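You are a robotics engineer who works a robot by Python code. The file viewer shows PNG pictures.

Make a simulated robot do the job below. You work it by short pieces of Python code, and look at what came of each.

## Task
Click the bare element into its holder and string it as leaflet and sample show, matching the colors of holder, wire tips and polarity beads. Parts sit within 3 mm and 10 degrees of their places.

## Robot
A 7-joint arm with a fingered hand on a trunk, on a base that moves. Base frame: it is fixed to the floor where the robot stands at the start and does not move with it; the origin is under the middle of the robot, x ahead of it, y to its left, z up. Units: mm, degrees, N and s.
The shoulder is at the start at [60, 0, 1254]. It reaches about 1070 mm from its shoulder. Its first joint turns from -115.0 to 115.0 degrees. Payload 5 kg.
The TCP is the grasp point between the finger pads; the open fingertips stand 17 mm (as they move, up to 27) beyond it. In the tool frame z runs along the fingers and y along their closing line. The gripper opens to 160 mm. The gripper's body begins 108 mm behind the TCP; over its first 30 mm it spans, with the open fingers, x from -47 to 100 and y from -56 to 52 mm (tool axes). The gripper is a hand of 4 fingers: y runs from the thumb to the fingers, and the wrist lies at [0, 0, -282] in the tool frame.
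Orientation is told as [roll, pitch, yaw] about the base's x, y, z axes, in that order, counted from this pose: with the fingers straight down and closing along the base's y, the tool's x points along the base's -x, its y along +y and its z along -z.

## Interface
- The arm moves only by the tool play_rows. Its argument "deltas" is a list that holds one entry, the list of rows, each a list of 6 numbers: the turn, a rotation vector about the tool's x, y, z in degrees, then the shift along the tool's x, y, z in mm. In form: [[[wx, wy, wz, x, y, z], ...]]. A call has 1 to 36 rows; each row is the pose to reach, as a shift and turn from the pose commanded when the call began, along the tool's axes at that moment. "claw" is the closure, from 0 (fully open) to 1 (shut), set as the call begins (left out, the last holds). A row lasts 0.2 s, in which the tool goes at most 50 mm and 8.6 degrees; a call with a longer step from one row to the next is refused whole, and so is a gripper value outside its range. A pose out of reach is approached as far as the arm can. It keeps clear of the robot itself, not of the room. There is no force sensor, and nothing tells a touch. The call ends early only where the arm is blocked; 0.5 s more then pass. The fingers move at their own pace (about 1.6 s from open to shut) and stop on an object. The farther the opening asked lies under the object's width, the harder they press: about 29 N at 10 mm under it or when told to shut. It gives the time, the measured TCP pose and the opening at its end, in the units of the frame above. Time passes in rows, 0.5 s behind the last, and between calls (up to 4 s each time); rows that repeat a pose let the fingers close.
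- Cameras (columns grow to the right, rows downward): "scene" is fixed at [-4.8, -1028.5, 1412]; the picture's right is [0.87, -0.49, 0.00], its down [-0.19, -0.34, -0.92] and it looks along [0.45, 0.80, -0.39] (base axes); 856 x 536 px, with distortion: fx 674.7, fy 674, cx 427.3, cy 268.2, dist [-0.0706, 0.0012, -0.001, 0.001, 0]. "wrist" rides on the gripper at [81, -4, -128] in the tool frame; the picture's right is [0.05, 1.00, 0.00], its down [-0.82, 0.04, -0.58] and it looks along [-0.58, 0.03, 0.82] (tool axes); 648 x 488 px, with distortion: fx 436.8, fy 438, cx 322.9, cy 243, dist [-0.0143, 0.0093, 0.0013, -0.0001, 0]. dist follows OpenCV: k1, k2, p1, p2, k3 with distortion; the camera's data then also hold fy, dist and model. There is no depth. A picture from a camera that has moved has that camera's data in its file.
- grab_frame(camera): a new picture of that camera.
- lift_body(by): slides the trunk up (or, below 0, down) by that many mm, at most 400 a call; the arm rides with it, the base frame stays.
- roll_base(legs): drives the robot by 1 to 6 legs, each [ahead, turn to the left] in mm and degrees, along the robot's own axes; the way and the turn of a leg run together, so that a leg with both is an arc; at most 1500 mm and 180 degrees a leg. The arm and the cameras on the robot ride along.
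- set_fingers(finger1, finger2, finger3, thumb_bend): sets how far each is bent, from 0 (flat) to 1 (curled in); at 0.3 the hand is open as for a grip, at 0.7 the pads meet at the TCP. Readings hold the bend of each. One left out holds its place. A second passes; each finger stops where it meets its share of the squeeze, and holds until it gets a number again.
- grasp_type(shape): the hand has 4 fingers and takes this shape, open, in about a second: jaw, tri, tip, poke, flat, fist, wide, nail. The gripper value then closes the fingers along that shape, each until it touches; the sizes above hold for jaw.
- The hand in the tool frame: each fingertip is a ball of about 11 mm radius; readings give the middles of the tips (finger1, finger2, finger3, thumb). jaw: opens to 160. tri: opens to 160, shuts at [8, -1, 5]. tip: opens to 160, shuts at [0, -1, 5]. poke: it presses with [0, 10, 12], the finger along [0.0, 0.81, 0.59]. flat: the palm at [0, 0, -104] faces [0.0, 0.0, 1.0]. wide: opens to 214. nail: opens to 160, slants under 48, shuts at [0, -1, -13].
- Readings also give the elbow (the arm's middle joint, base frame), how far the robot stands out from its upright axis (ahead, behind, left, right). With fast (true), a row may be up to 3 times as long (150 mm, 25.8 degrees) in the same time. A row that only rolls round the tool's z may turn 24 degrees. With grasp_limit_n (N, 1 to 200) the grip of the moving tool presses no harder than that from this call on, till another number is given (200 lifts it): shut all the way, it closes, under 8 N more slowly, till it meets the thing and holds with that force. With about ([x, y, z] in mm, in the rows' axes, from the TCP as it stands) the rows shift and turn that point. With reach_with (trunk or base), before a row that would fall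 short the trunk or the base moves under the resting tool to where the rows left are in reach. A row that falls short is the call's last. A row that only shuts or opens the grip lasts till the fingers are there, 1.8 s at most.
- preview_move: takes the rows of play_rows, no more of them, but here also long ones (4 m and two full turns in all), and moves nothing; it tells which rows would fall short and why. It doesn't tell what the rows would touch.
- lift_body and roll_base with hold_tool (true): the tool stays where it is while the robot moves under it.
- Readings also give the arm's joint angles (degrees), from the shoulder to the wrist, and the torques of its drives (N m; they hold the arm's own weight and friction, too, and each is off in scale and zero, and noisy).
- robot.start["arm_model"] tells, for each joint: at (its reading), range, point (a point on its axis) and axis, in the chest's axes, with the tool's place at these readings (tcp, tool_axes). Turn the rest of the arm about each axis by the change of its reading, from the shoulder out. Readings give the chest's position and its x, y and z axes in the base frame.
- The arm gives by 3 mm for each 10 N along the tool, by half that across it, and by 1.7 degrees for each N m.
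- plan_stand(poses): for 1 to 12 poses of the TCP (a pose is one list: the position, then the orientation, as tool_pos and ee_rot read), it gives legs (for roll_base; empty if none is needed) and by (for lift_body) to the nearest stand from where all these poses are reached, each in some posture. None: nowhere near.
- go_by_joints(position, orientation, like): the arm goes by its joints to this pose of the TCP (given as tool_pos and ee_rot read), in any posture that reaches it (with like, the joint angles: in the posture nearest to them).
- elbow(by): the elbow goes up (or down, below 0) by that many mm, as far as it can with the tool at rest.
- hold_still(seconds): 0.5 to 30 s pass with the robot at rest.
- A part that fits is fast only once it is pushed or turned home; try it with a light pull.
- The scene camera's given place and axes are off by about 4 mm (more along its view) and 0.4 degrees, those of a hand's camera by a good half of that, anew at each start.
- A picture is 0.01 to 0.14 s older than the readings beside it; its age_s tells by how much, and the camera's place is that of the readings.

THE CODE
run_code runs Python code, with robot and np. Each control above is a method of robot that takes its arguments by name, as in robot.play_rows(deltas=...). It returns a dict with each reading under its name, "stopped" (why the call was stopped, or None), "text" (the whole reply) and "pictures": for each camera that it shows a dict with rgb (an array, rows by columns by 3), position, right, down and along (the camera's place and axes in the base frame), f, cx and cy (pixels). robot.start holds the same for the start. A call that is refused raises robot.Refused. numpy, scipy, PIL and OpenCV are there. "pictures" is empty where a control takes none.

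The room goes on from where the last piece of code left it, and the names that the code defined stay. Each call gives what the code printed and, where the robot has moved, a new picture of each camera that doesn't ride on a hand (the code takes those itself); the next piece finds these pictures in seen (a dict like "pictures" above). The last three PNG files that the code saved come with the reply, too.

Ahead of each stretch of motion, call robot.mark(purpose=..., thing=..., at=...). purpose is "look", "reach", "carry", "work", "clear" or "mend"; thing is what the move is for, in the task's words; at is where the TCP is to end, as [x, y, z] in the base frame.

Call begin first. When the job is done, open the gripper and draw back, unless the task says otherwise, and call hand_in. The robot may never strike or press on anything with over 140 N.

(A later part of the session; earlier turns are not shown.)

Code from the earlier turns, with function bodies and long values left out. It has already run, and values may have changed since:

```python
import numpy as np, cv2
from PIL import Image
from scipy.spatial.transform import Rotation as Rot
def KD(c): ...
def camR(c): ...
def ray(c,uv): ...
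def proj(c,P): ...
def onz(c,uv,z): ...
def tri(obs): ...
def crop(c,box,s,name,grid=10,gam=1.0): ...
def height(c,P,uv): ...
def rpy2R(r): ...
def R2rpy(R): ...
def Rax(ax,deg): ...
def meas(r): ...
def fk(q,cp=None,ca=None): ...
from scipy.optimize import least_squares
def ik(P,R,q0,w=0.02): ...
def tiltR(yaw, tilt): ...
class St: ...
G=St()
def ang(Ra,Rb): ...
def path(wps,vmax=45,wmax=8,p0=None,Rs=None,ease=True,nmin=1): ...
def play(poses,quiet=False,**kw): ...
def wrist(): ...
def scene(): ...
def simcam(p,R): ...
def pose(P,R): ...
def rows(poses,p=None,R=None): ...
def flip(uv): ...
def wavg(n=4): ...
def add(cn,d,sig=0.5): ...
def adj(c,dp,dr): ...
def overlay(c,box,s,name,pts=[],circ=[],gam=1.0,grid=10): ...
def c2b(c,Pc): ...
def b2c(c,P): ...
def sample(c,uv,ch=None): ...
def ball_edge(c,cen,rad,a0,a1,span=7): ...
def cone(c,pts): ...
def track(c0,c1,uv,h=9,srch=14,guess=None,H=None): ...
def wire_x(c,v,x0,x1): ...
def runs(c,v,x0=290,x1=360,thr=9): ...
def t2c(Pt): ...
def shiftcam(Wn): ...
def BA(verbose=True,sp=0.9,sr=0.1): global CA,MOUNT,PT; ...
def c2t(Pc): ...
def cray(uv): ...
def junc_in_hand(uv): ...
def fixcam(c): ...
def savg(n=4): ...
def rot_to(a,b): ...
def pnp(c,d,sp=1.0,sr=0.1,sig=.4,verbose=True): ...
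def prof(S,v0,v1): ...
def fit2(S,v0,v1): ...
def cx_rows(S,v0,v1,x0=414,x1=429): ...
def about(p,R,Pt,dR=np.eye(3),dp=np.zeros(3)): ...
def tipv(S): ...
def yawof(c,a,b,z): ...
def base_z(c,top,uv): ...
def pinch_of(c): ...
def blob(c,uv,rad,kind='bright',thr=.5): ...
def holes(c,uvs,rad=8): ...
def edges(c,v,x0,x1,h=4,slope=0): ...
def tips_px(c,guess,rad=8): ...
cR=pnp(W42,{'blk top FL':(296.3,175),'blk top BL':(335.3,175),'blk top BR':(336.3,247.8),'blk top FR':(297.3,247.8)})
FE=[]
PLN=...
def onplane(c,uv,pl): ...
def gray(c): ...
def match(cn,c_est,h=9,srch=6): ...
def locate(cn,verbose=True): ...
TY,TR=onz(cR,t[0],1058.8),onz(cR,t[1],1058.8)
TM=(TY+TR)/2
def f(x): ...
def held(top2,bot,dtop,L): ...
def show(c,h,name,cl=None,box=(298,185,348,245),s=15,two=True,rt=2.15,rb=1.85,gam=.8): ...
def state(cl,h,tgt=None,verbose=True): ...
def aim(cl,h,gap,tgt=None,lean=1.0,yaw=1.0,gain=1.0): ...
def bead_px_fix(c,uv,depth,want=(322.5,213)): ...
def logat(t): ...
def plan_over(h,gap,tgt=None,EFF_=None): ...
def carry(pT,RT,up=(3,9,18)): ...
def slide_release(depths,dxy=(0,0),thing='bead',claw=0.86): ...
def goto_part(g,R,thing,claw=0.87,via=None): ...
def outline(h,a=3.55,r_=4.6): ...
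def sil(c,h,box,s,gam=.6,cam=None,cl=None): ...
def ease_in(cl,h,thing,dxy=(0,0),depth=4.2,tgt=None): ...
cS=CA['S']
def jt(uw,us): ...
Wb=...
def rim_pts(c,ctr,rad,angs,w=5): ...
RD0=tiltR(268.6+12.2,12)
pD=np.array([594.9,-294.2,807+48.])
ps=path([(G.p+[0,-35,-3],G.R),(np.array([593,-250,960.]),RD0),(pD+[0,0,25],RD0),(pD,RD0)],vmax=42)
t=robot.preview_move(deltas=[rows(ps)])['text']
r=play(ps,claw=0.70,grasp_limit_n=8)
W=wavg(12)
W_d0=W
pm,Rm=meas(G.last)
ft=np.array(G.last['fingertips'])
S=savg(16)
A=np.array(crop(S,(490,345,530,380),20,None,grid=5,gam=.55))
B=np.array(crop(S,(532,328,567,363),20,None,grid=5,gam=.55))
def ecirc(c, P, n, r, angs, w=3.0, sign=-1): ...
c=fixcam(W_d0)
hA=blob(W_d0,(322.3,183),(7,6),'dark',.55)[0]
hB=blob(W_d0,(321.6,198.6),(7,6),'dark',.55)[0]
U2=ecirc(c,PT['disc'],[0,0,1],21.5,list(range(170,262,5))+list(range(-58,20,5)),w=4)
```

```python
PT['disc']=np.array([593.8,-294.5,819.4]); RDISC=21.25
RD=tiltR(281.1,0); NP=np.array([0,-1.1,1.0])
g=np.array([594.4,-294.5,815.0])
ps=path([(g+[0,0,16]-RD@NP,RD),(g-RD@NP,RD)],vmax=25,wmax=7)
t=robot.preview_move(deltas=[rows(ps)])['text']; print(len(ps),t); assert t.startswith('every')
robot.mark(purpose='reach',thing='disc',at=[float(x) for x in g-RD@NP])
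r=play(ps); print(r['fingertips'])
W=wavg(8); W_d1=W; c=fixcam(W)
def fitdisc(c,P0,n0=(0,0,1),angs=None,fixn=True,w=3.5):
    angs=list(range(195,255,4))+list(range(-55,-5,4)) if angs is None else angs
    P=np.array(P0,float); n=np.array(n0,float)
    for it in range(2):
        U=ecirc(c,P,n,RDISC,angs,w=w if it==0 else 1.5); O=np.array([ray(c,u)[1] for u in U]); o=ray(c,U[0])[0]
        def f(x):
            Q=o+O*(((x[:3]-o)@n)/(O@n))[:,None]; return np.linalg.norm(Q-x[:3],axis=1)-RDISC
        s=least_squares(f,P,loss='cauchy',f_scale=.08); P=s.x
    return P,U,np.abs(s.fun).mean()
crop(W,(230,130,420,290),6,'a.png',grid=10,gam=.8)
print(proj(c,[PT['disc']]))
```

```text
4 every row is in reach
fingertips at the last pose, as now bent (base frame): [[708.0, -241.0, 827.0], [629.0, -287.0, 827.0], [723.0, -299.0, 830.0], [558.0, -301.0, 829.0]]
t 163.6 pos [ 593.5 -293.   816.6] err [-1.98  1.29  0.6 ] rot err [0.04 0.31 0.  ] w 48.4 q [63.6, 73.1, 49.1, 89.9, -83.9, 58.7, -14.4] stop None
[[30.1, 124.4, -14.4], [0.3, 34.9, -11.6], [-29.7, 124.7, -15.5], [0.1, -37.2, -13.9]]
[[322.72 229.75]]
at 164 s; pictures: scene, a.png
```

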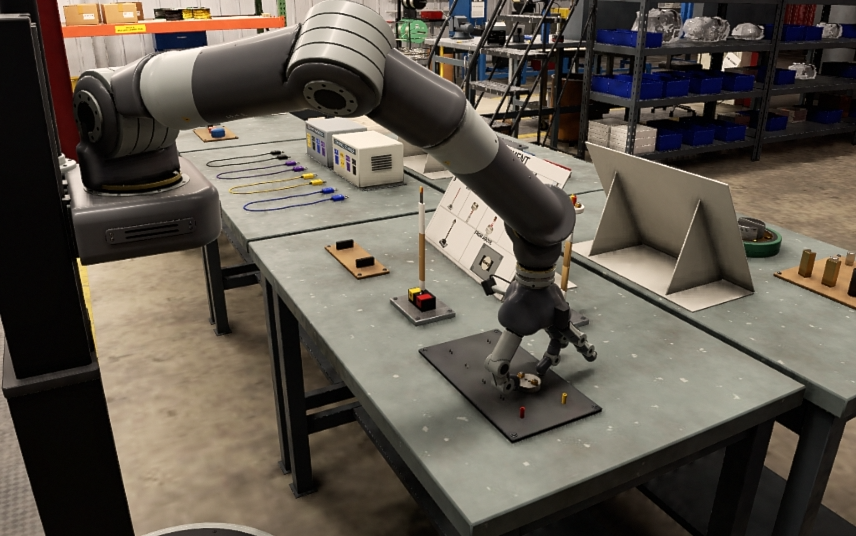

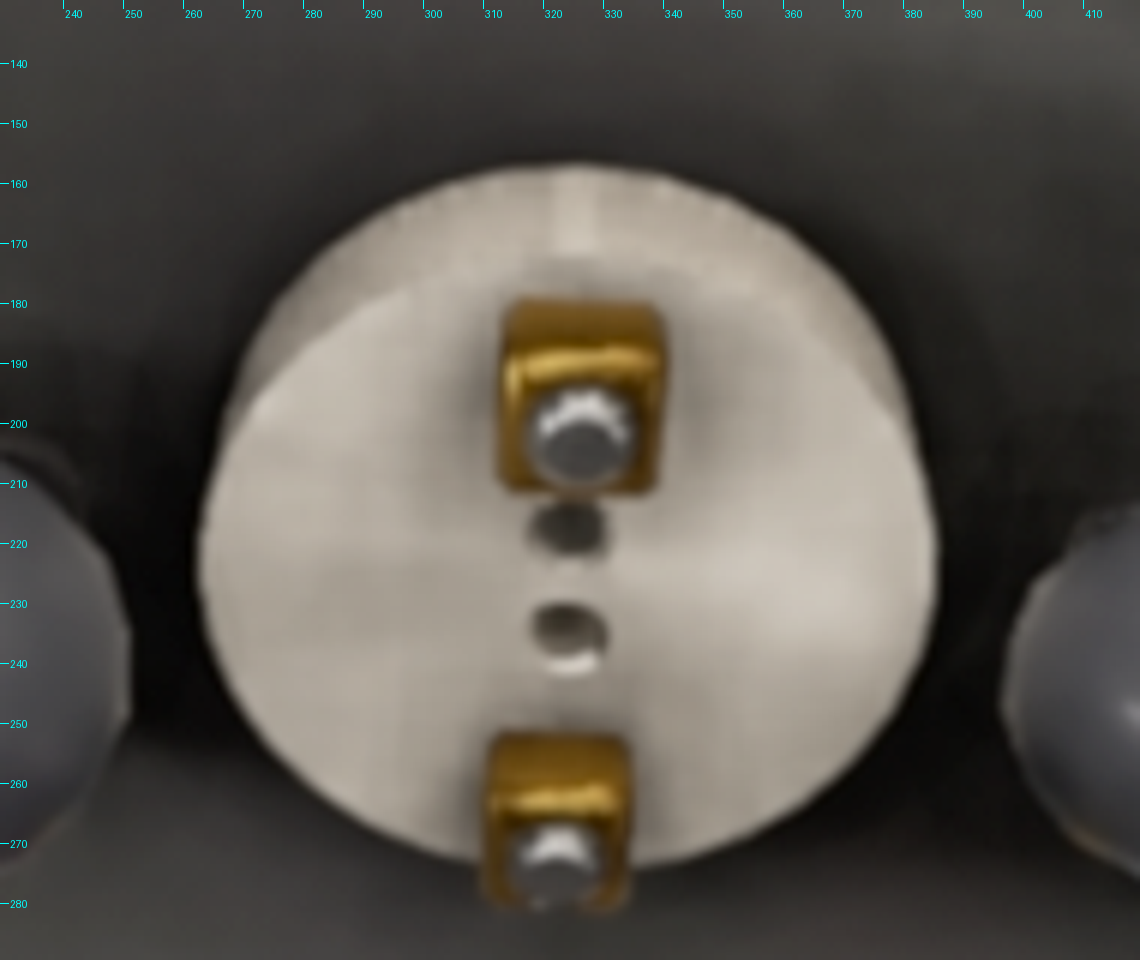

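```python
c=fixcam(W_d1); pm,Rm=meas(G.last)
AN=list(range(150,262,4))+list(range(-62,40,4))
P,U,e=fitdisc(c,PT['disc']+[.5,.8,0],angs=AN); print(P,e,'in tool',Rm.T@(P-pm), 'c2t',c2t(b2c(c,P)))
tt=np.radians(np.arange(0,360,10))
for th in (9,10,11,12):
    print(th,proj(c,[P+RDISC*np.array([-np.sin(np.radians(11)),np.cos(np.radians(11)),0])-[0,0,th]]))
e1=np.array([-np.sin(np.radians(11)),np.cos(np.radians(11)),0])
overlay(W_d1,(230,140,420,290),6,'a.png',pts=list(proj(c,[P+RDISC*np.array([np.cos(t),np.sin(t),0]) for t in tt]))+list(proj(c,[P+3.5*e1,P-3.5*e1])),circ=[],grid=10,gam=.7)
# nails and pads on the tool's x=0 plane
for nme,uv in [('tnail',(243,216)),('fnail',(406.5,222)),('tball',(251.5,242)),('fball',(396.5,245))]:
    d=c2t(cray(uv)*150)-c2t([0,0,0]); o=c2t([0,0,0]); print(nme,o+d*(-o[0]/d[0]))
```

```text
[ 594.03 -293.38  819.47] 0.04560067512117672 in tool [-0.47  0.43 -2.87] c2t [-0.54 -0.6  -3.47]
9 [[327.55 159.9 ]]
10 [[327.54 158.66]]
11 [[327.52 157.44]]
12 [[327.51 156.23]]
tnail [  0.   -29.34   0.78]
fnail [-0.   28.99  1.58]
tball [  0.   -24.26 -14.8 ]
fball [  0.    23.35 -13.02]
at 164 s; pictures: a.png
```

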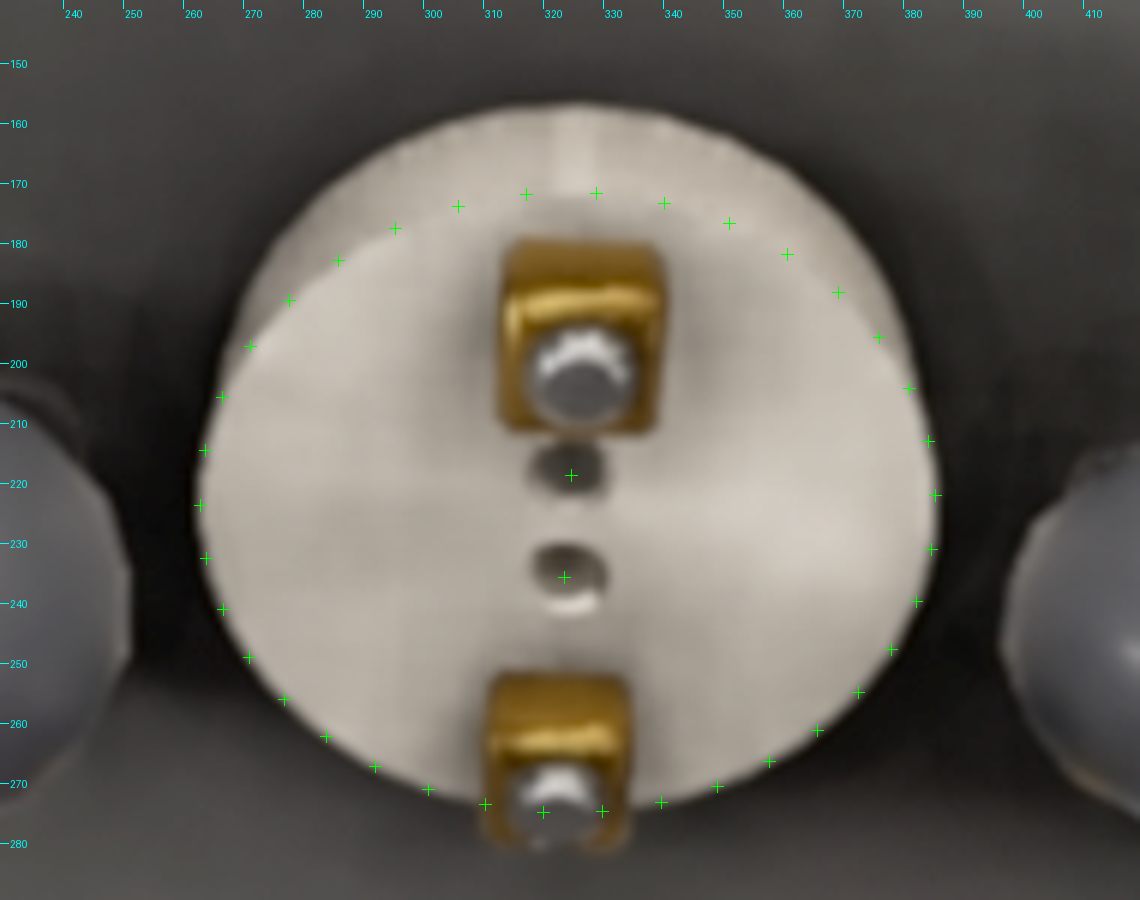

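```python
r=play([(G.p+[0,-0.3,-1.9],G.R)])
W=wavg(3); c=fixcam(W); pm,Rm=meas(r); P,U,e=fitdisc(c,PT['disc']+[.3,.8,0],angs=AN); Pt=c2t(b2c(c,P)); print(P,e,Pt)
if -6.3<Pt[2]<-4.2 and abs(Pt[0])<1.5:
    r=play([(G.p,G.R)]*2,claw=1.0,grasp_limit_n=5); print(r['fingertips'],r['joint torques'])
    W=wavg(4); W_d2=W
crop(W,(230,140,420,300),6,'a.png',grid=10,gam=.7)
```

```text
t 164.3 pos [ 596.  -293.4  814.4] err [0.52 1.19 0.3 ] rot err [ 0.02  0.41 -0.1 ] w 48.4 q [63.2, 73.3, 48.8, 89.5, -84.0, 58.7, -14.4] stop None
[ 594.23 -295.09  819.1 ] 0.04327798436833517 [-0.25 -1.24 -6.35]
at 164 s; pictures: scene, a.png
```

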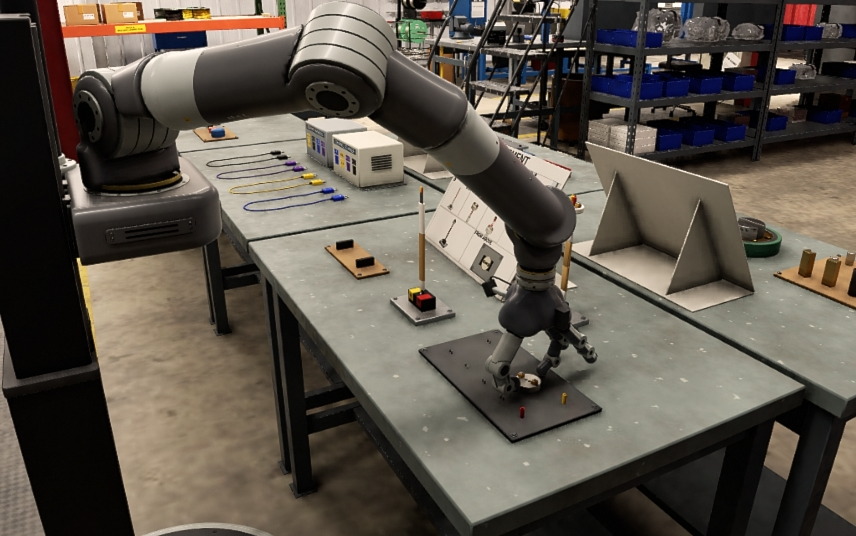

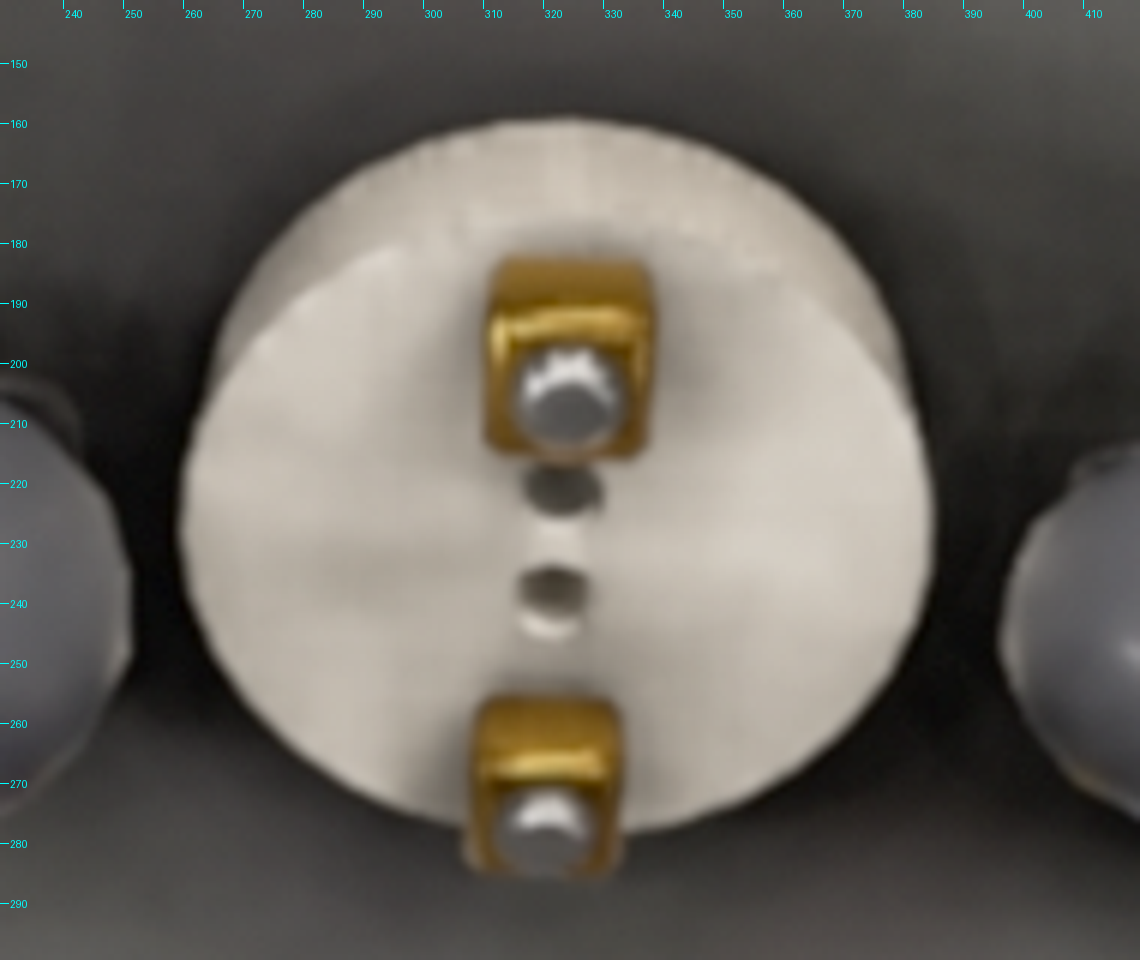

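```python
r=play([(G.p,G.R)]*2,claw=1.0,grasp_limit_n=5); print(r['fingertips'],r['joint torques'])
W=wavg(4); W_d2=W; c=fixcam(W)
AN2=list(range(212,262,3))+list(range(-62,-12,3))
P,U,e=fitdisc(c,PT['disc']+[.3,-.5,0],angs=AN2); print(P,e,c2t(b2c(c,P)))
crop(W,(230,140,420,300),6,'a.png',grid=10,gam=.7)
```

```text
t 166.0 pos [ 594.6 -293.4  815.2] err [-0.88  1.19  1.1 ] rot err [-0.06  0.29 -0.  ] w 33.3 q [63.2, 73.2, 48.9, 89.6, -83.9, 58.7, -14.4] stop None
[[29.8, 107.2, -2.6], [0.4, 25.8, -12.5], [-30.4, 107.0, -2.6], [0.2, -31.7, -14.3]] [0.55, -16.77, 9.42, -3.5, 0.22, 0.34, 0.16]
[ 594.5  -295.89  817.99] 0.09568643028216742 [-0.28 -1.79 -4.88]
at 166 s; pictures: scene, a.png
```

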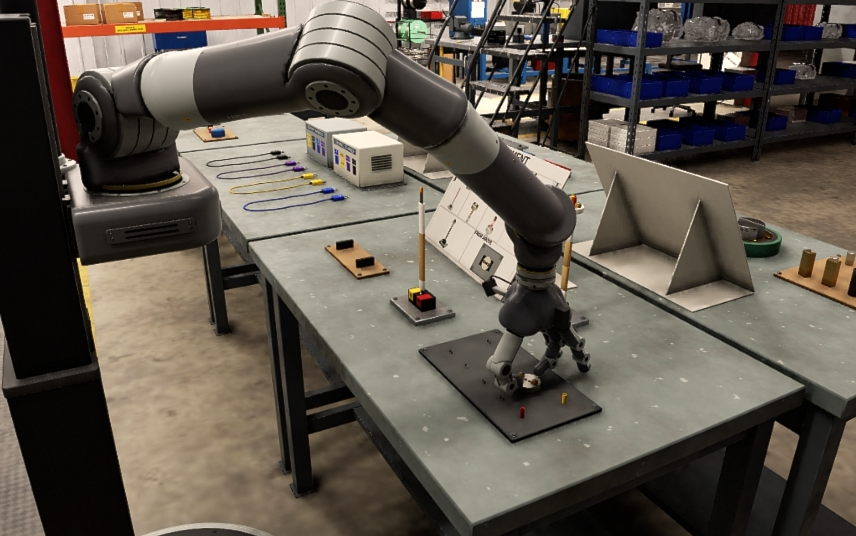

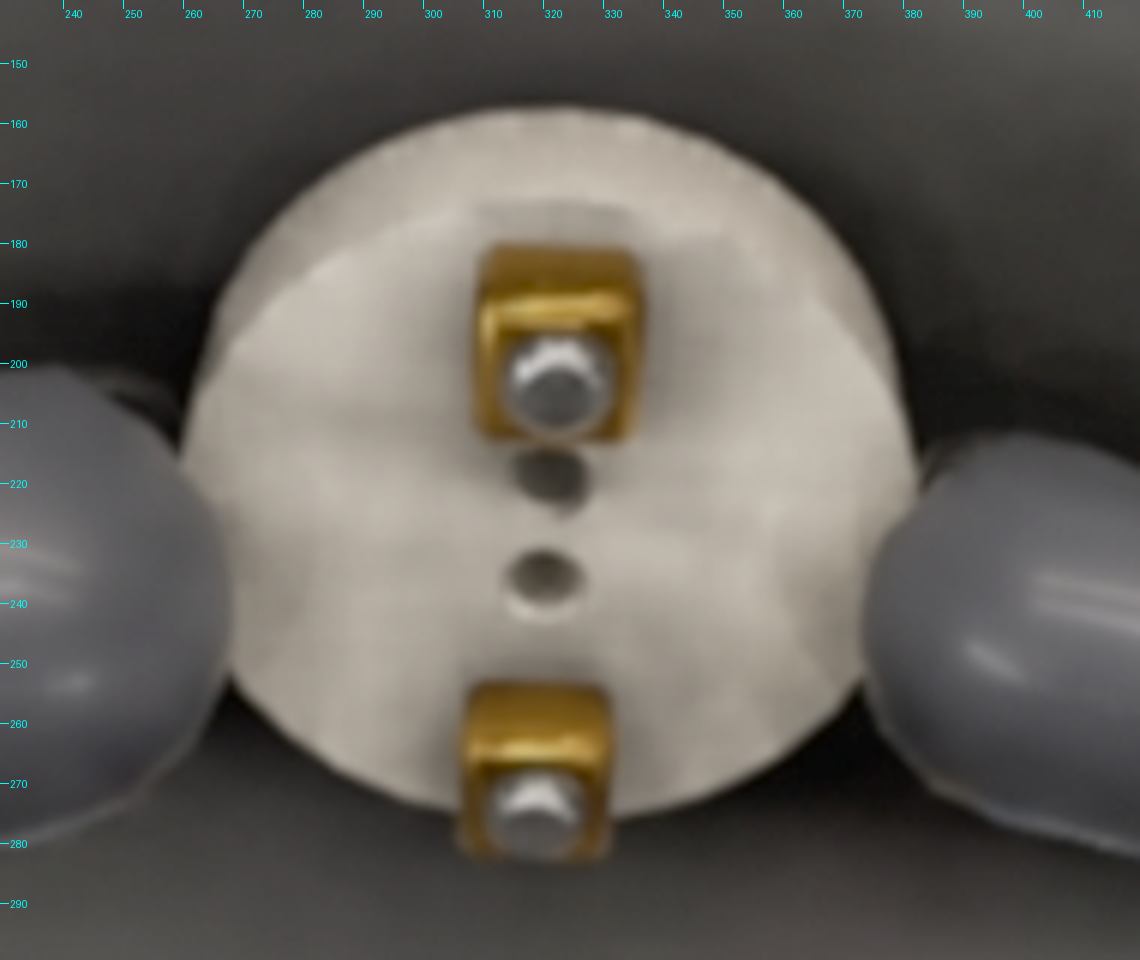

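```python
robot.mark(purpose='carry',thing='disc',at=[587.2,49.4,1075.])
r=play([(G.p+[0,0,3],G.R),(G.p+[0,0,7],G.R)]); print(r['fingertips'],r['joint torques'])
W=wavg(4); W_d3=W; c=fixcam(W); pm,Rm=meas(r)
P,U,e=fitdisc(c,pm+Rm@[-.3,-.8,-4.5],angs=AN2); print(P,e,c2t(b2c(c,P)))
crop(W,(230,140,420,300),6,'a.png',grid=10,gam=.7)
```

```text
t 166.9 pos [ 595.2 -294.5  820. ] err [-0.28  0.09 -1.1 ] rot err [-0.08  0.39 -0.  ] w 33.0 q [63.5, 72.6, 49.0, 90.0, -83.5, 58.9, -14.8] stop None
[[30.5, 101.3, 2.2], [0.4, 25.8, -12.5], [-29.9, 101.0, 2.4], [-0.1, -29.7, -14.0]] [0.09, -17.51, 10.84, -4.45, 0.27, 0.3, 0.15]
[ 593.6  -295.73  824.62] 0.10328555029462132 [-0.28 -1.67 -4.41]
at 167 s; pictures: scene, a.png
```

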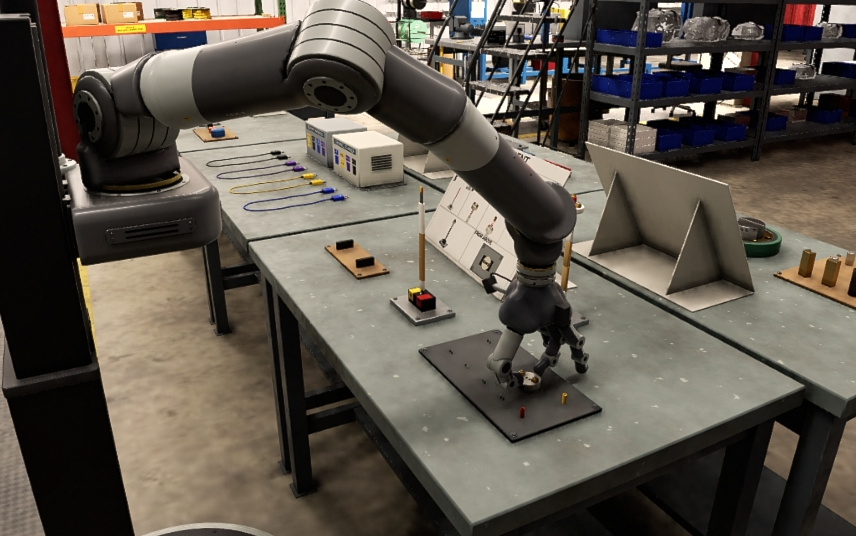

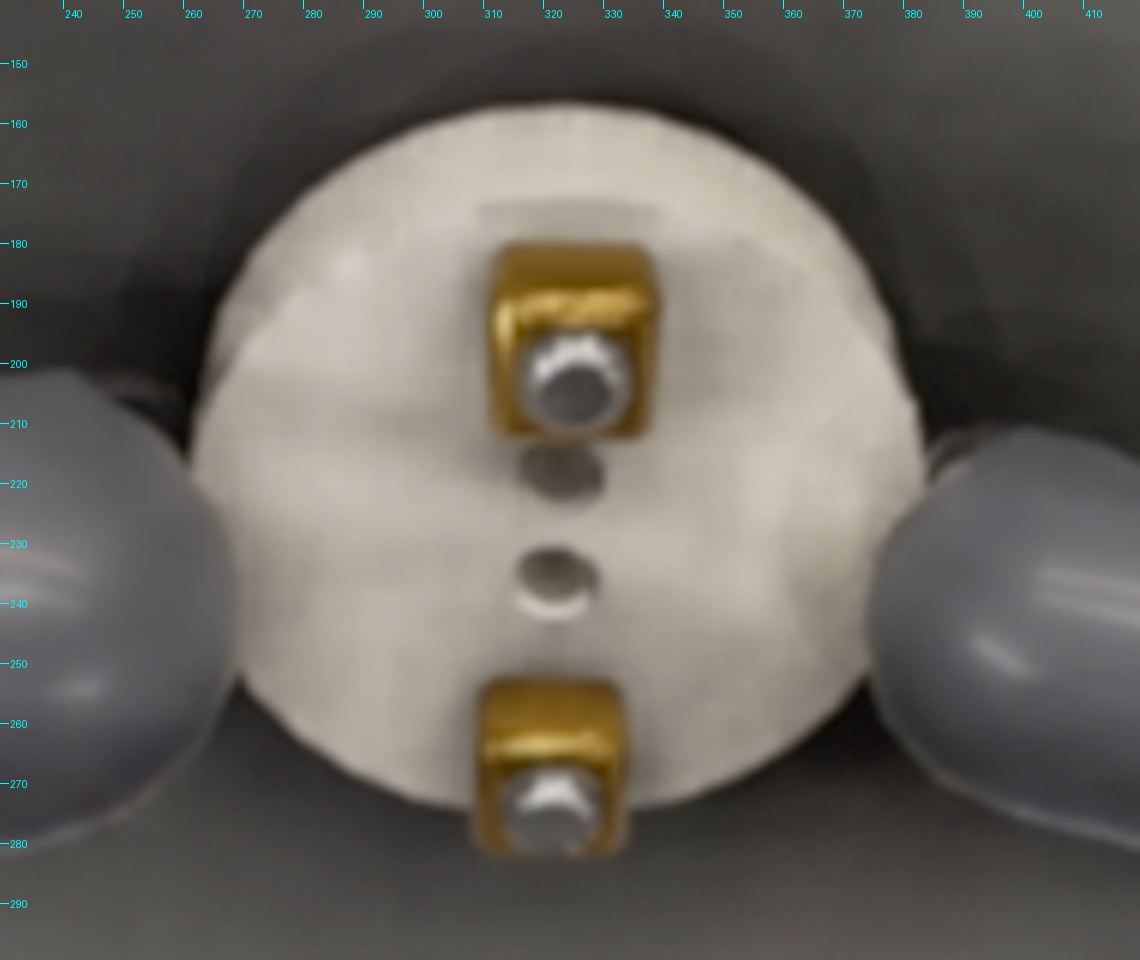

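```python
RDT=tiltR(267.8,0); DB=np.array([-0.3,-1.0,7.1])
pT=TM+[0,-24,1.5+9]-RDT@DB
ps=[(G.p+[0,0,d],G.R) for d in (7,16)]; p0=ps[-1][0]
mid=p0+(pT-p0)*.5; mid[2]=pT[2]-45; mid[1]=pT[1]-130
ps+=path([(p0+[0,6,55],G.R),(mid,RDT),(pT+[0,-30,5],RDT),(pT,RDT)],p0=p0,Rs=G.R,vmax=36)
t=robot.preview_move(deltas=[rows(ps)])['text']; print(len(ps),t); assert t.startswith('every')
robot.mark(purpose='carry',thing='disc',at=[float(x) for x in pT])
r=play(ps); print(r['fingertips'])
W=wavg(10); W_d4=W
Image.fromarray((255*(W['rgb']/255.)**.8).astype(np.uint8)).resize((1296,976),Image.BICUBIC).save('b.png')
c=fixcam(W); print(proj(c,[TY,TR]))
crop(W,(240,115,410,300),6,'a.png',grid=10,gam=.8)
```

```text
16 every row is in reach
fingertips at the last pose, as now bent (base frame): [[690.0, 52.0, 1073.0], [614.0, 25.0, 1088.0], [687.0, -8.0, 1073.0], [558.0, 27.0, 1090.0]]
t 170.6 pos [ 588.3   27.1 1075.2] err [ 0.11  1.46 -1.2 ] rot err [-0.28  0.41 -0.  ] w 32.9 q [49.7, 44.3, 70.9, 109.8, -69.2, 73.4, 23.6] stop None
[[30.5, 101.3, 2.2], [0.0, 25.2, -9.9], [-29.9, 101.0, 2.4], [-0.1, -29.7, -14.0]]
[[322.5  133.73]
 [321.58 152.04]]
at 171 s; pictures: scene, b.png, a.png
```

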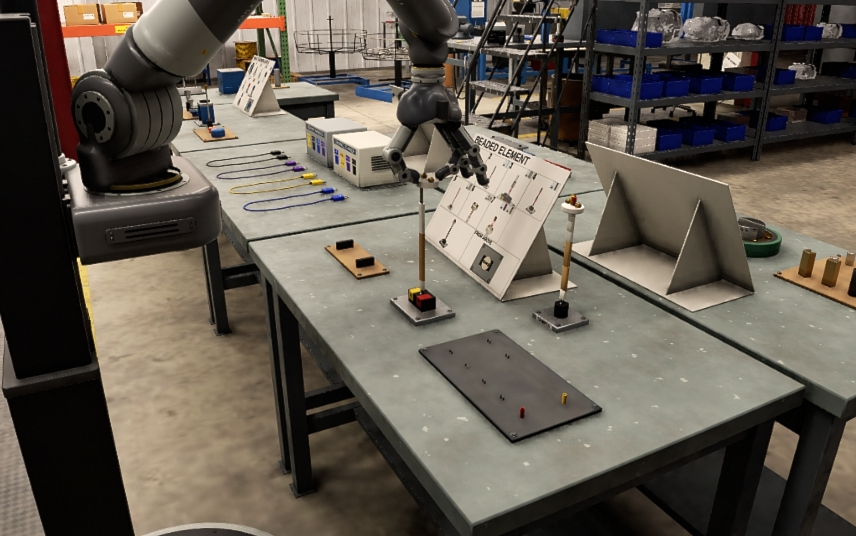

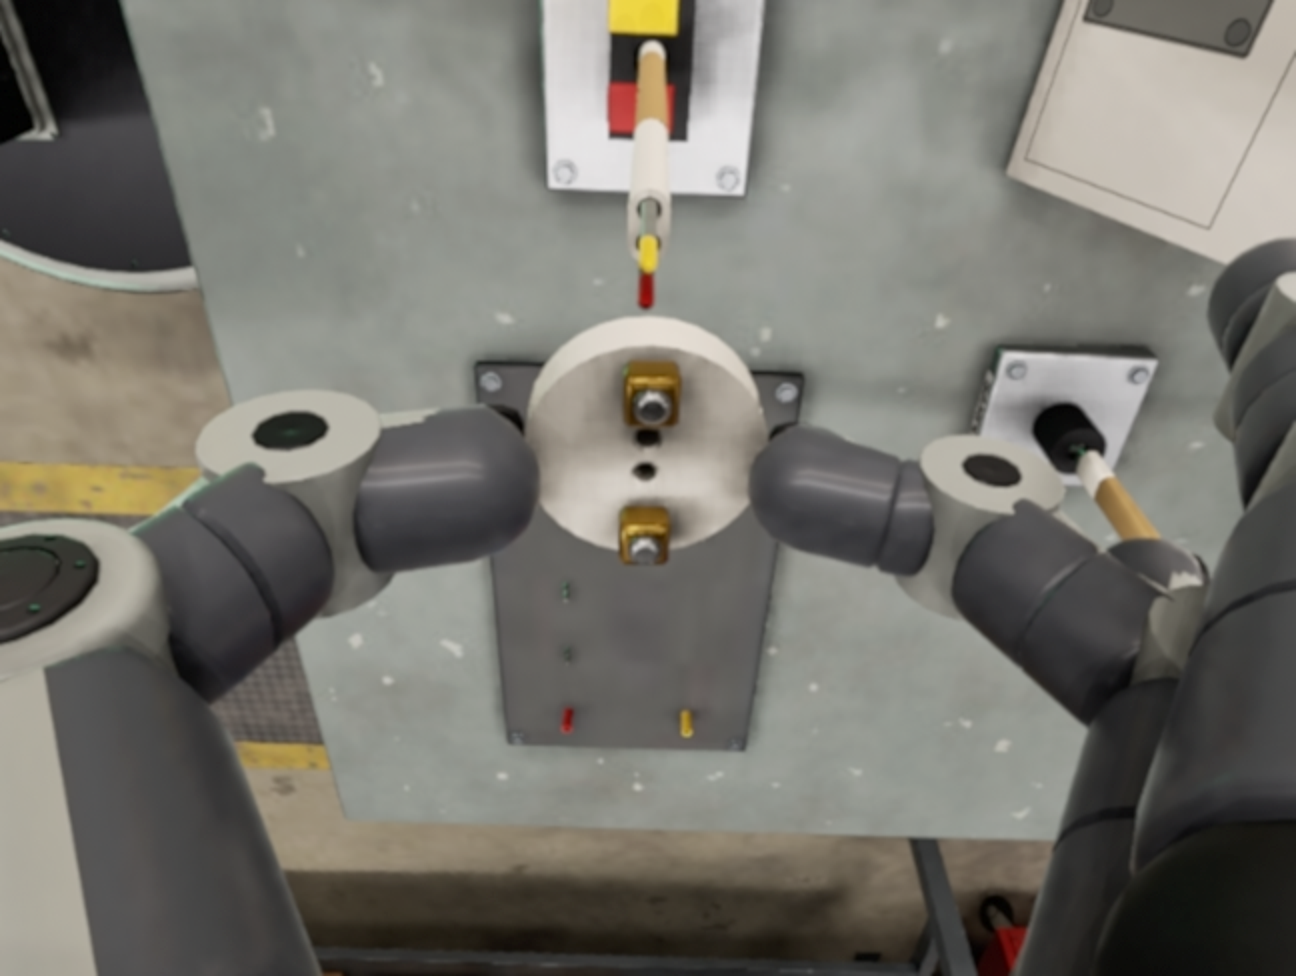

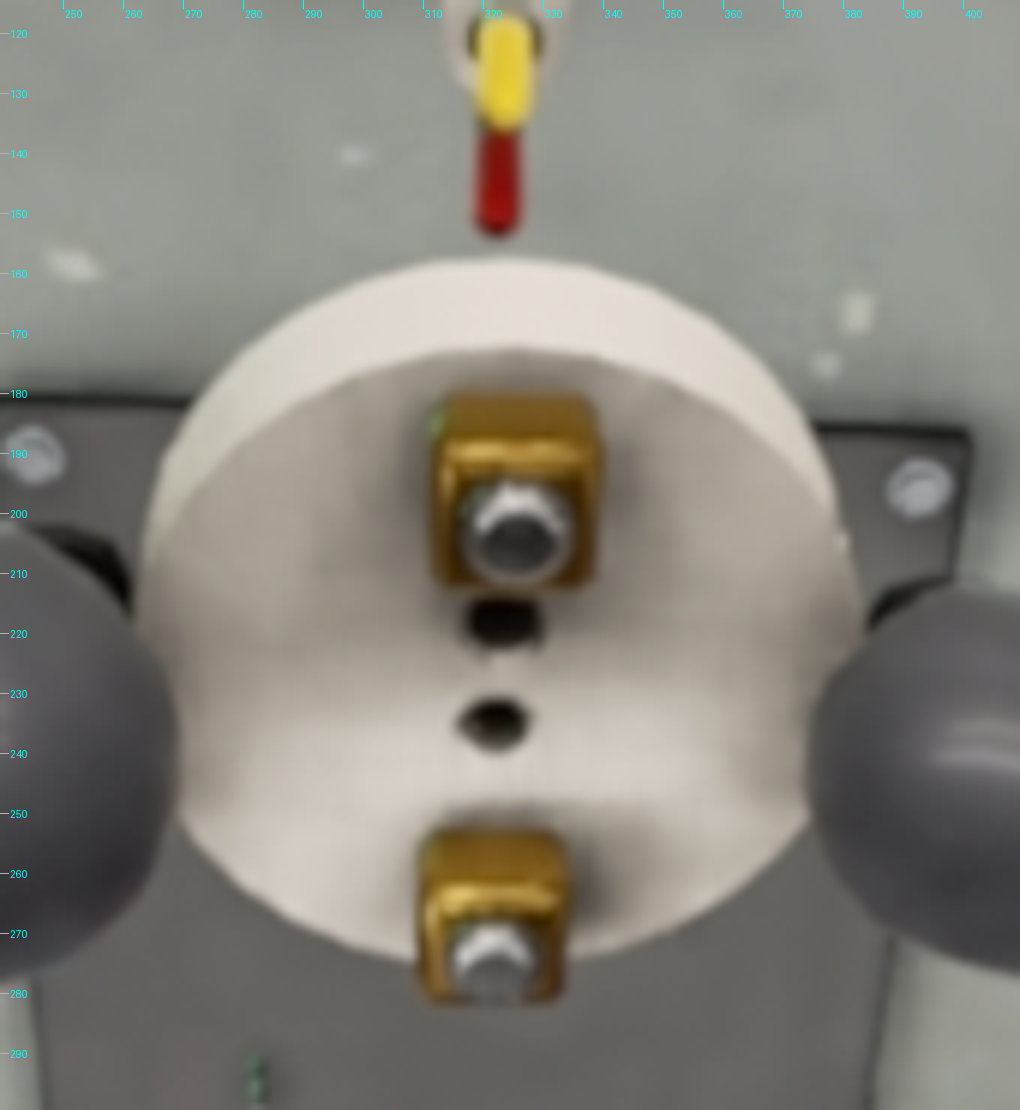

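```python
cl=locate(W_d4); print([FE[i][1] for i in cl['M']]); print(np.abs(cl['e']).max(1).round(2))
print('tips pred',proj(cl,[TY,TR]).ravel())
from scipy.ndimage import map_coordinates
def edge(c,u,d,w,mode='abs',col=None):
    rr=np.arange(-w,w,.05); Q=u+rr[:,None]*d; im=c['rgb'].astype(float)
    v=np.array([map_coordinates(im[...,k],[Q[:,1],Q[:,0]],order=3) for k in range(3)]).T
    gr=np.gradient(v,axis=0); gg=np.linalg.norm(gr,axis=1) if mode=='abs' else mode*gr.mean(1)
    k=gg.argmax(); return Q[k],gg[k]*20
def dframe(x):
    R=Rot.from_rotvec(np.radians([x[3],x[4],0])).as_matrix(); return x[:3],R
def fitdisc2(c,x0,TH=11.5,freeTH=False,sets=None,verbose=True):
    sets=sets or [(0,list(range(20,165,4))),(0,list(range(212,256,3))),(0,list(range(-72,-32,3))),(1,list(range(25,160,4)))]
    x=np.r_[x0,TH] if len(x0)==5 else np.array(x0)
    for it in range(2):
        P,R=dframe(x); UU=[];LV=[]
        for lv,an in sets:
            for t in np.radians(an):
                f=lambda t:proj(c,[P+R@[RDISC*np.cos(t),RDISC*np.sin(t),-lv*x[5]]])[0]
                u=f(t); d=f(t+.01)-f(t-.01); d=np.array([d[1],-d[0]])/np.linalg.norm(d)
                q,g=edge(c,u,d,3.0 if it==0 else 1.3)
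                if g>6: UU.append(q);LV.append(lv)
        UU=np.array(UU);LV=np.array(LV); O=np.array([ray(c,u)[1] for u in UU]); o=ray(c,UU[0])[0]
        def res(y):
            P,R=dframe(y); n=R[:,2]; C=P-np.outer(LV*y[5],n); Q=o+O*(((C-o)@n)/(O@n))[:,None]
            return np.r_[np.linalg.norm(Q-C,axis=1)-RDISC,(y[5]-TH)*(.01 if freeTH else 3)]
        s=least_squares(res,x,loss='cauchy',f_scale=.08); x=s.x
    if verbose: print('disc',x,len(UU),np.median(np.abs(s.fun)).round(3))
    return x,UU
pm,Rm=meas(G.last)
x0=np.r_[c2b(cl,t2c(np.array([-.28,-1.5,-4.2]))),0,0]
xd,UU=fitdisc2(cl,x0,freeTH=True); xd2,_=fitdisc2(cl,x0,TH=11.5); xd3,_=fitdisc2(cl,x0,TH=11)
print(c2t(b2c(cl,xd[:3])))
overlay(W_d4,(250,95,400,290),6,'a.png',pts=list(UU)+list(proj(cl,[TY,TR,TY-[0,0,33],TR-[0,0,33]])),circ=[],grid=10,gam=.8)
# thickness on the tray, where the disc lies level
c1=fixcam(W_d1); xt,_=fitdisc2(c1,np.r_[594.03,-293.38,819.47,0,0],freeTH=True,sets=[(0,list(range(150,268,4))),(0,list(range(-62,50,4))),(1,list(range(40,165,4)))])
```

```text
locate [ 0.17 -0.51 -1.19 -0.05  0.02 -0.02] 10 med 0.04
['tab', 'tab', 'plate', 'tscrew', 'tscrew', 'tray', 'tray', 'leaf', 'leaf', 'leaf']
[0.08 0.05 0.05 0.13 0.03 0.1  0.7  0.11 0.53 0.04]
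tips pred [322.17 133.21 321.25 151.67]
disc [ 587.94   25.92 1077.79    0.07    2.58   11.3 ] 100 0.033
disc [ 587.94   25.76 1077.54   -0.16    2.6    11.49] 100 0.031
disc [ 587.94   25.95 1077.82    0.11    2.57   11.26] 100 0.034
[-0.48 -1.06 -4.22]
disc [ 594.05 -293.42  819.49    0.22    0.13   11.1 ] 90 0.027
at 171 s; pictures: a.png
```

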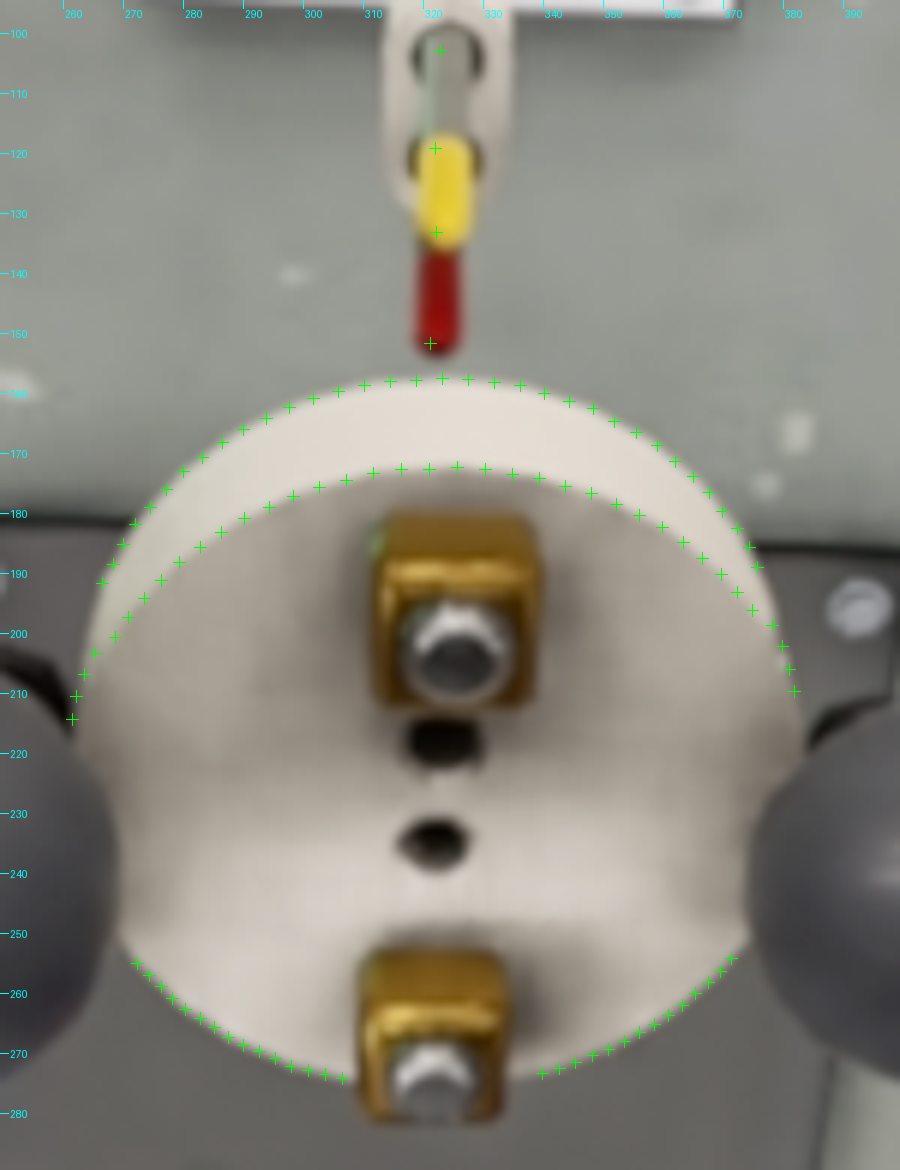

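```python
cb=locate(Wb)
def ortho(c,z=801,xr=(400,800),yr=(-260,90),s=1.0):
    X,Y=np.meshgrid(np.arange(xr[0],xr[1],1/s),np.arange(yr[1],yr[0],-1/s)); u=proj(c,np.c_[X.ravel(),Y.ravel(),np.full(X.size,z)]).astype(np.float32)
    return cv2.remap(c['rgb'],u[:,0].reshape(X.shape),u[:,1].reshape(X.shape),cv2.INTER_CUBIC)
A=ortho(cb,s=1.6);B=ortho(cl,s=1.6)
from PIL import ImageDraw
im=Image.fromarray(np.hstack([A,B])); d=ImageDraw.Draw(im)
for k in (0,1):
    for x in range(400,800,50): d.text((k*640+(x-400)*1.6,0),'|%d'%x,fill=(255,0,0))
    for y in range(50,-260,-50): d.text((k*640,(90-y)*1.6-5),'-%d'%y if y>=0 else '- %d'%y,fill=(255,0,0))
im.save('a.png')
```

```text
locate [ 1.36  0.67 -2.04  0.03 -0.04  0.01] 48 med 0.05
at 171 s; pictures: a.png
```

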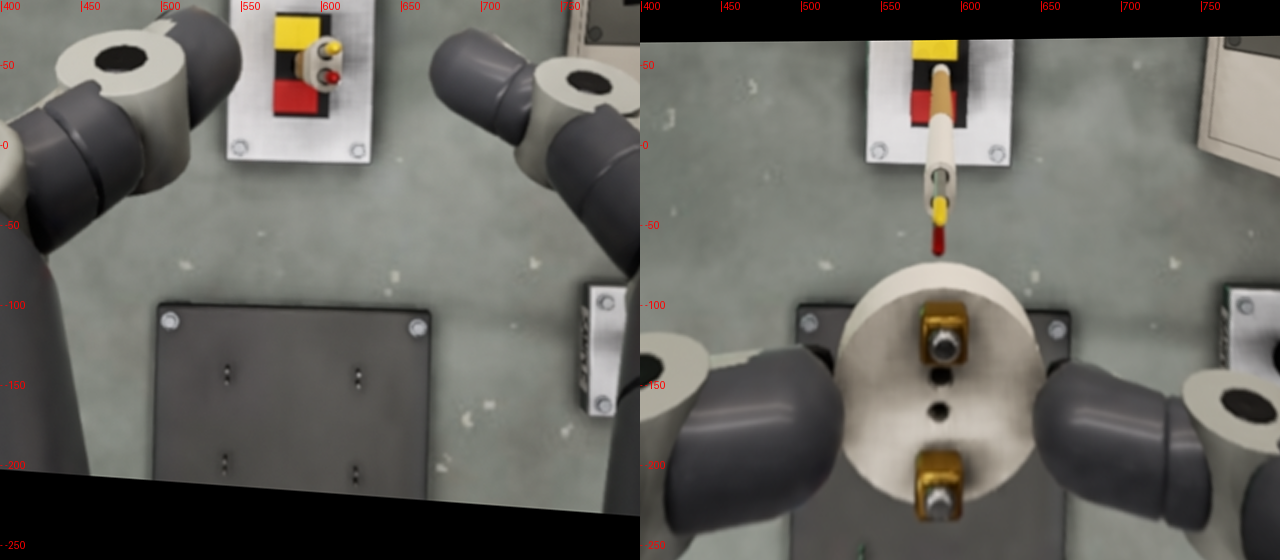

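```python
def patch(c,P,half=9,s=2.0,ext=0):
    n=int((half+ext)*s); g=np.arange(-n,n+1)/s; X,Y=np.meshgrid(P[0]+g,P[1]+g); u=proj(c,np.c_[X.ravel(),Y.ravel(),np.full(X.size,P[2])]).astype(np.float32)
    if u.min()<1 or u[:,0].max()>646 or u[:,1].max()>486: return None
    return cv2.remap(c['rgb'].astype(np.float32).mean(2),u[:,0].reshape(X.shape),u[:,1].reshape(X.shape),cv2.INTER_CUBIC)
def omatch(ca,cn,P,half=8,ext=4,s=2.0):
    T=patch(ca,P,half,s); I=patch(cn,P,half,s,ext)
    if T is None or I is None: return None,0
    m=cv2.matchTemplate(I,T,cv2.TM_CCOEFF_NORMED); j,k=np.unravel_index(m.argmax(),m.shape); n=int(ext*s)
    if not(0<k<2*n and 0<j<2*n): return None,0
    d=np.array([k-n+.5*(m[j,k-1]-m[j,k+1])/(m[j,k-1]-2*m[j,k]+m[j,k+1]),j-n+.5*(m[j-1,k]-m[j+1,k])/(m[j-1,k]-2*m[j,k]+m[j+1,k]),0])/s
    return proj(cn,[np.array(P)+d])[0],m.max()
FP=[(515,-75,801),(563,-55,801),(644,-86,801),(733,-74,801),(649,-9,801),(720,-113,801),(418,18,801),(470,47,801),(480,35,801),(690,-171,801),(705,-163,801),(753,-178,801),(676,-198,801)]
obs=[]
for P in FP:
    for nm,ca in (('b',cb),('R',cR)):
        u,q=omatch(ca,cl,P,half=9 if P[0]==644 else 7)
        if u is not None and q>.8: obs.append((P,u)); print(P,nm,(u-proj(cl,[P])[0]).round(2),round(q,2))
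c0=fixcam(W_d4); M=cl['M']
PP=np.array([o[0] for o in obs]+[onplane(cR,FE[i][0],PLN[FE[i][1]]) for i in M]); UUo=np.array([o[1] for o in obs]+list(M.values()))
sg=np.r_[np.full(len(obs),.15),np.full(len(M),.3)][:,None]
s=least_squares(lambda x:np.r_[((proj(adj(c0,x[:3],x[3:]),PP)-UUo)/sg).ravel(),x[:3]/1.2,x[3:]/.15],np.zeros(6),loss='cauchy',f_scale=2); print(s.x,np.sqrt(np.diag(np.linalg.inv(s.jac.T@s.jac))))
cl4=adj(c0,s.x[:3],s.x[3:]); print(proj(cl4,[TY,TR]).ravel())
A=np.array(crop(W_d4,(308,92,340,160),12,None,grid=5)); B=np.array(crop(Wb,(303,180,335,248),12,None,grid=5)); Image.fromarray(np.hstack([A,B])).save('a.png')
```

```text
(515, -75, 801) b [-0.28  0.02] 0.99
(515, -75, 801) R [-0.72 -0.03] 0.87
(563, -55, 801) b [-0.07  0.21] 0.9
(563, -55, 801) R [-0.06  0.07] 0.97
(644, -86, 801) b [-0.09 -0.08] 0.99
(644, -86, 801) R [-0.07 -0.06] 0.99
(733, -74, 801) b [-0.06  0.04] 0.99
(649, -9, 801) b [-0.2  -0.02] 0.92
(649, -9, 801) R [-0.43 -0.16] 0.92
[ 0.31 -0.43 -1.44 -0.07  0.01 -0.04] [0.7  0.57 0.32 0.08 0.09 0.04]
[321.77 133.51 320.87 151.99]
at 171 s; pictures: a.png
```

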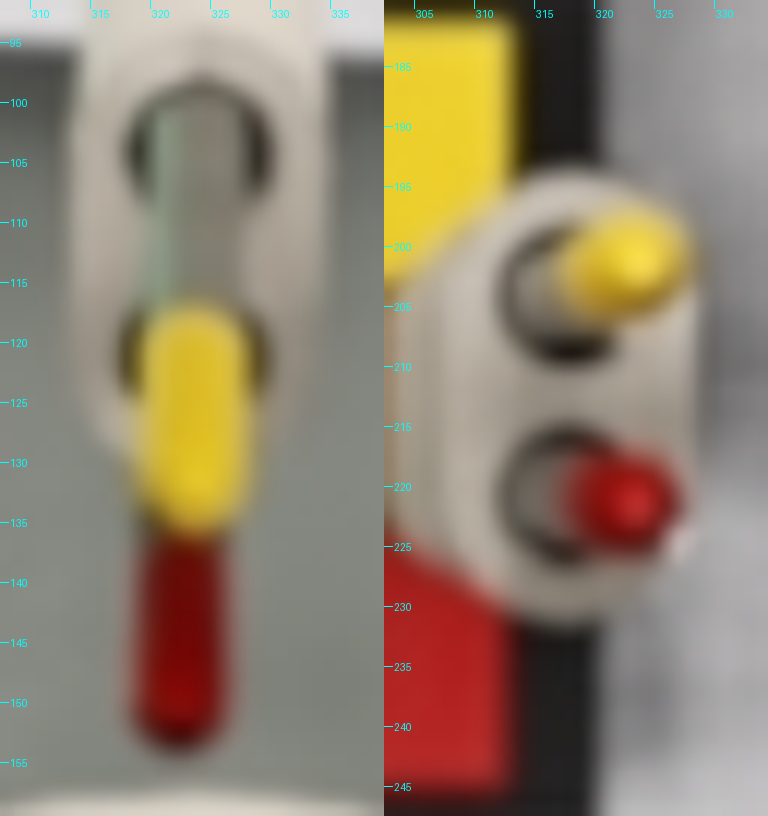

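```python
F2=[((266,122),801),((375,75),801),((372,116),801),((505,318),801),((765,335),801),((940,321),801),((945,45),801),((787,188),801),((355,640),801),((452,647),801),((388,680),801),((501,776),801),((638,786),801),((715,776),801),((813,687),801),((856,771),801),((960,722),801),((1002,745),801),((1022,814),801),((565,173),812),((728,178),812),((548,188),811),((744,194),811),((491,381),809.7),((786,392),809.7),((517,738),809.7),((1016,371),812),((1139,375),812),((1010,172),803),((1193,290),801),((300,250),801),((415,207),801)]
F2=[onz(cl4,(np.array(u)+.5)/2-.5,z) for u,z in F2]
def locate2(W,verbose=True):
    c0=fixcam(W); c=c0
    for it in range(2):
        ob=[]
        for P in F2:
            d=np.linalg.norm(P-cl4['position'])/400
            u,q=omatch(cl4,c,P,half=7*d,ext=(5 if it==0 else 2)*d,s=2/d)
            if u is not None and q>.88: ob.append((P,u))
        PP=np.array([o[0] for o in ob]);U=np.array([o[1] for o in ob])
        s=least_squares(lambda x:np.r_[((proj(adj(c0,x[:3],x[3:]),PP)-U)/.12).ravel(),x[:3]/1.2,x[3:]/.15],np.zeros(6),loss='cauchy',f_scale=2); c=adj(c0,s.x[:3],s.x[3:])
    if verbose: print('locate2',s.x,len(ob),np.median(np.abs(s.fun[:-6]*.12)).round(2))
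    return c
_=locate2(W_d4)
TYd=onz(cl4,(323.5,131.9),1058.1); TRd=onz(cl4,(322.4,150.2),1058.1); TMd=(TYd+TRd)/2; print(TYd,TRd,TM)
def disc_h(c,x0,uvs=((325.4,205.3),(322.0,276.5))):
    x,UU=fitdisc2(c,x0,TH=11.2); P,R=dframe(x); n=R[:,2]
    Q=[]
    for u in uvs:
        o,d=ray(c,u); Q.append(o+d*((P+8.5*n-o)@n)/(d@n))
    e=Q[0]-Q[1]; print('screws',np.linalg.norm(e),(Q[0]+Q[1])/2-P,'yaw',np.degrees(np.arctan2(-e[0],e[1]))); e/=np.linalg.norm(e); M=camR(c)
    return dict(T=b2c(c,P),B=b2c(c,P-11.2*n),ax=M.T@n,e=M.T@e,L=11.2)
hd=disc_h(cl4,xd[:5]); state(cl4,hd,TMd)
print(proj(cl4,[c2b(cl4,hd['T']+sg*3.5*hd['e']) for sg in (1,-1)]))
show(W_d4,hd,'a.png',cl4,box=(298,176,348,286),s=9,rt=2.1,rb=0.1)
```

```text
locate2 [ 0.36 -0.37 -1.45 -0.08  0.02 -0.04] 32 0.02
[ 587.91   53.11 1058.1 ] [ 587.58   46.33 1058.1 ] [ 587.18   49.37 1058.8 ]
disc [ 588.06   26.02 1077.68    0.15    2.54   11.21] 100 0.035
screws 28.789701274785752 [ 0.34 -0.13  8.49] yaw -1.6637263839005778
to go xy [ 0.18 23.67] gap 6.9 lean x,y [ 2.54 -0.15] yaw to go -0.6
[[323.18 219.81]
 [322.41 236.68]]
at 171 s; pictures: a.png
```

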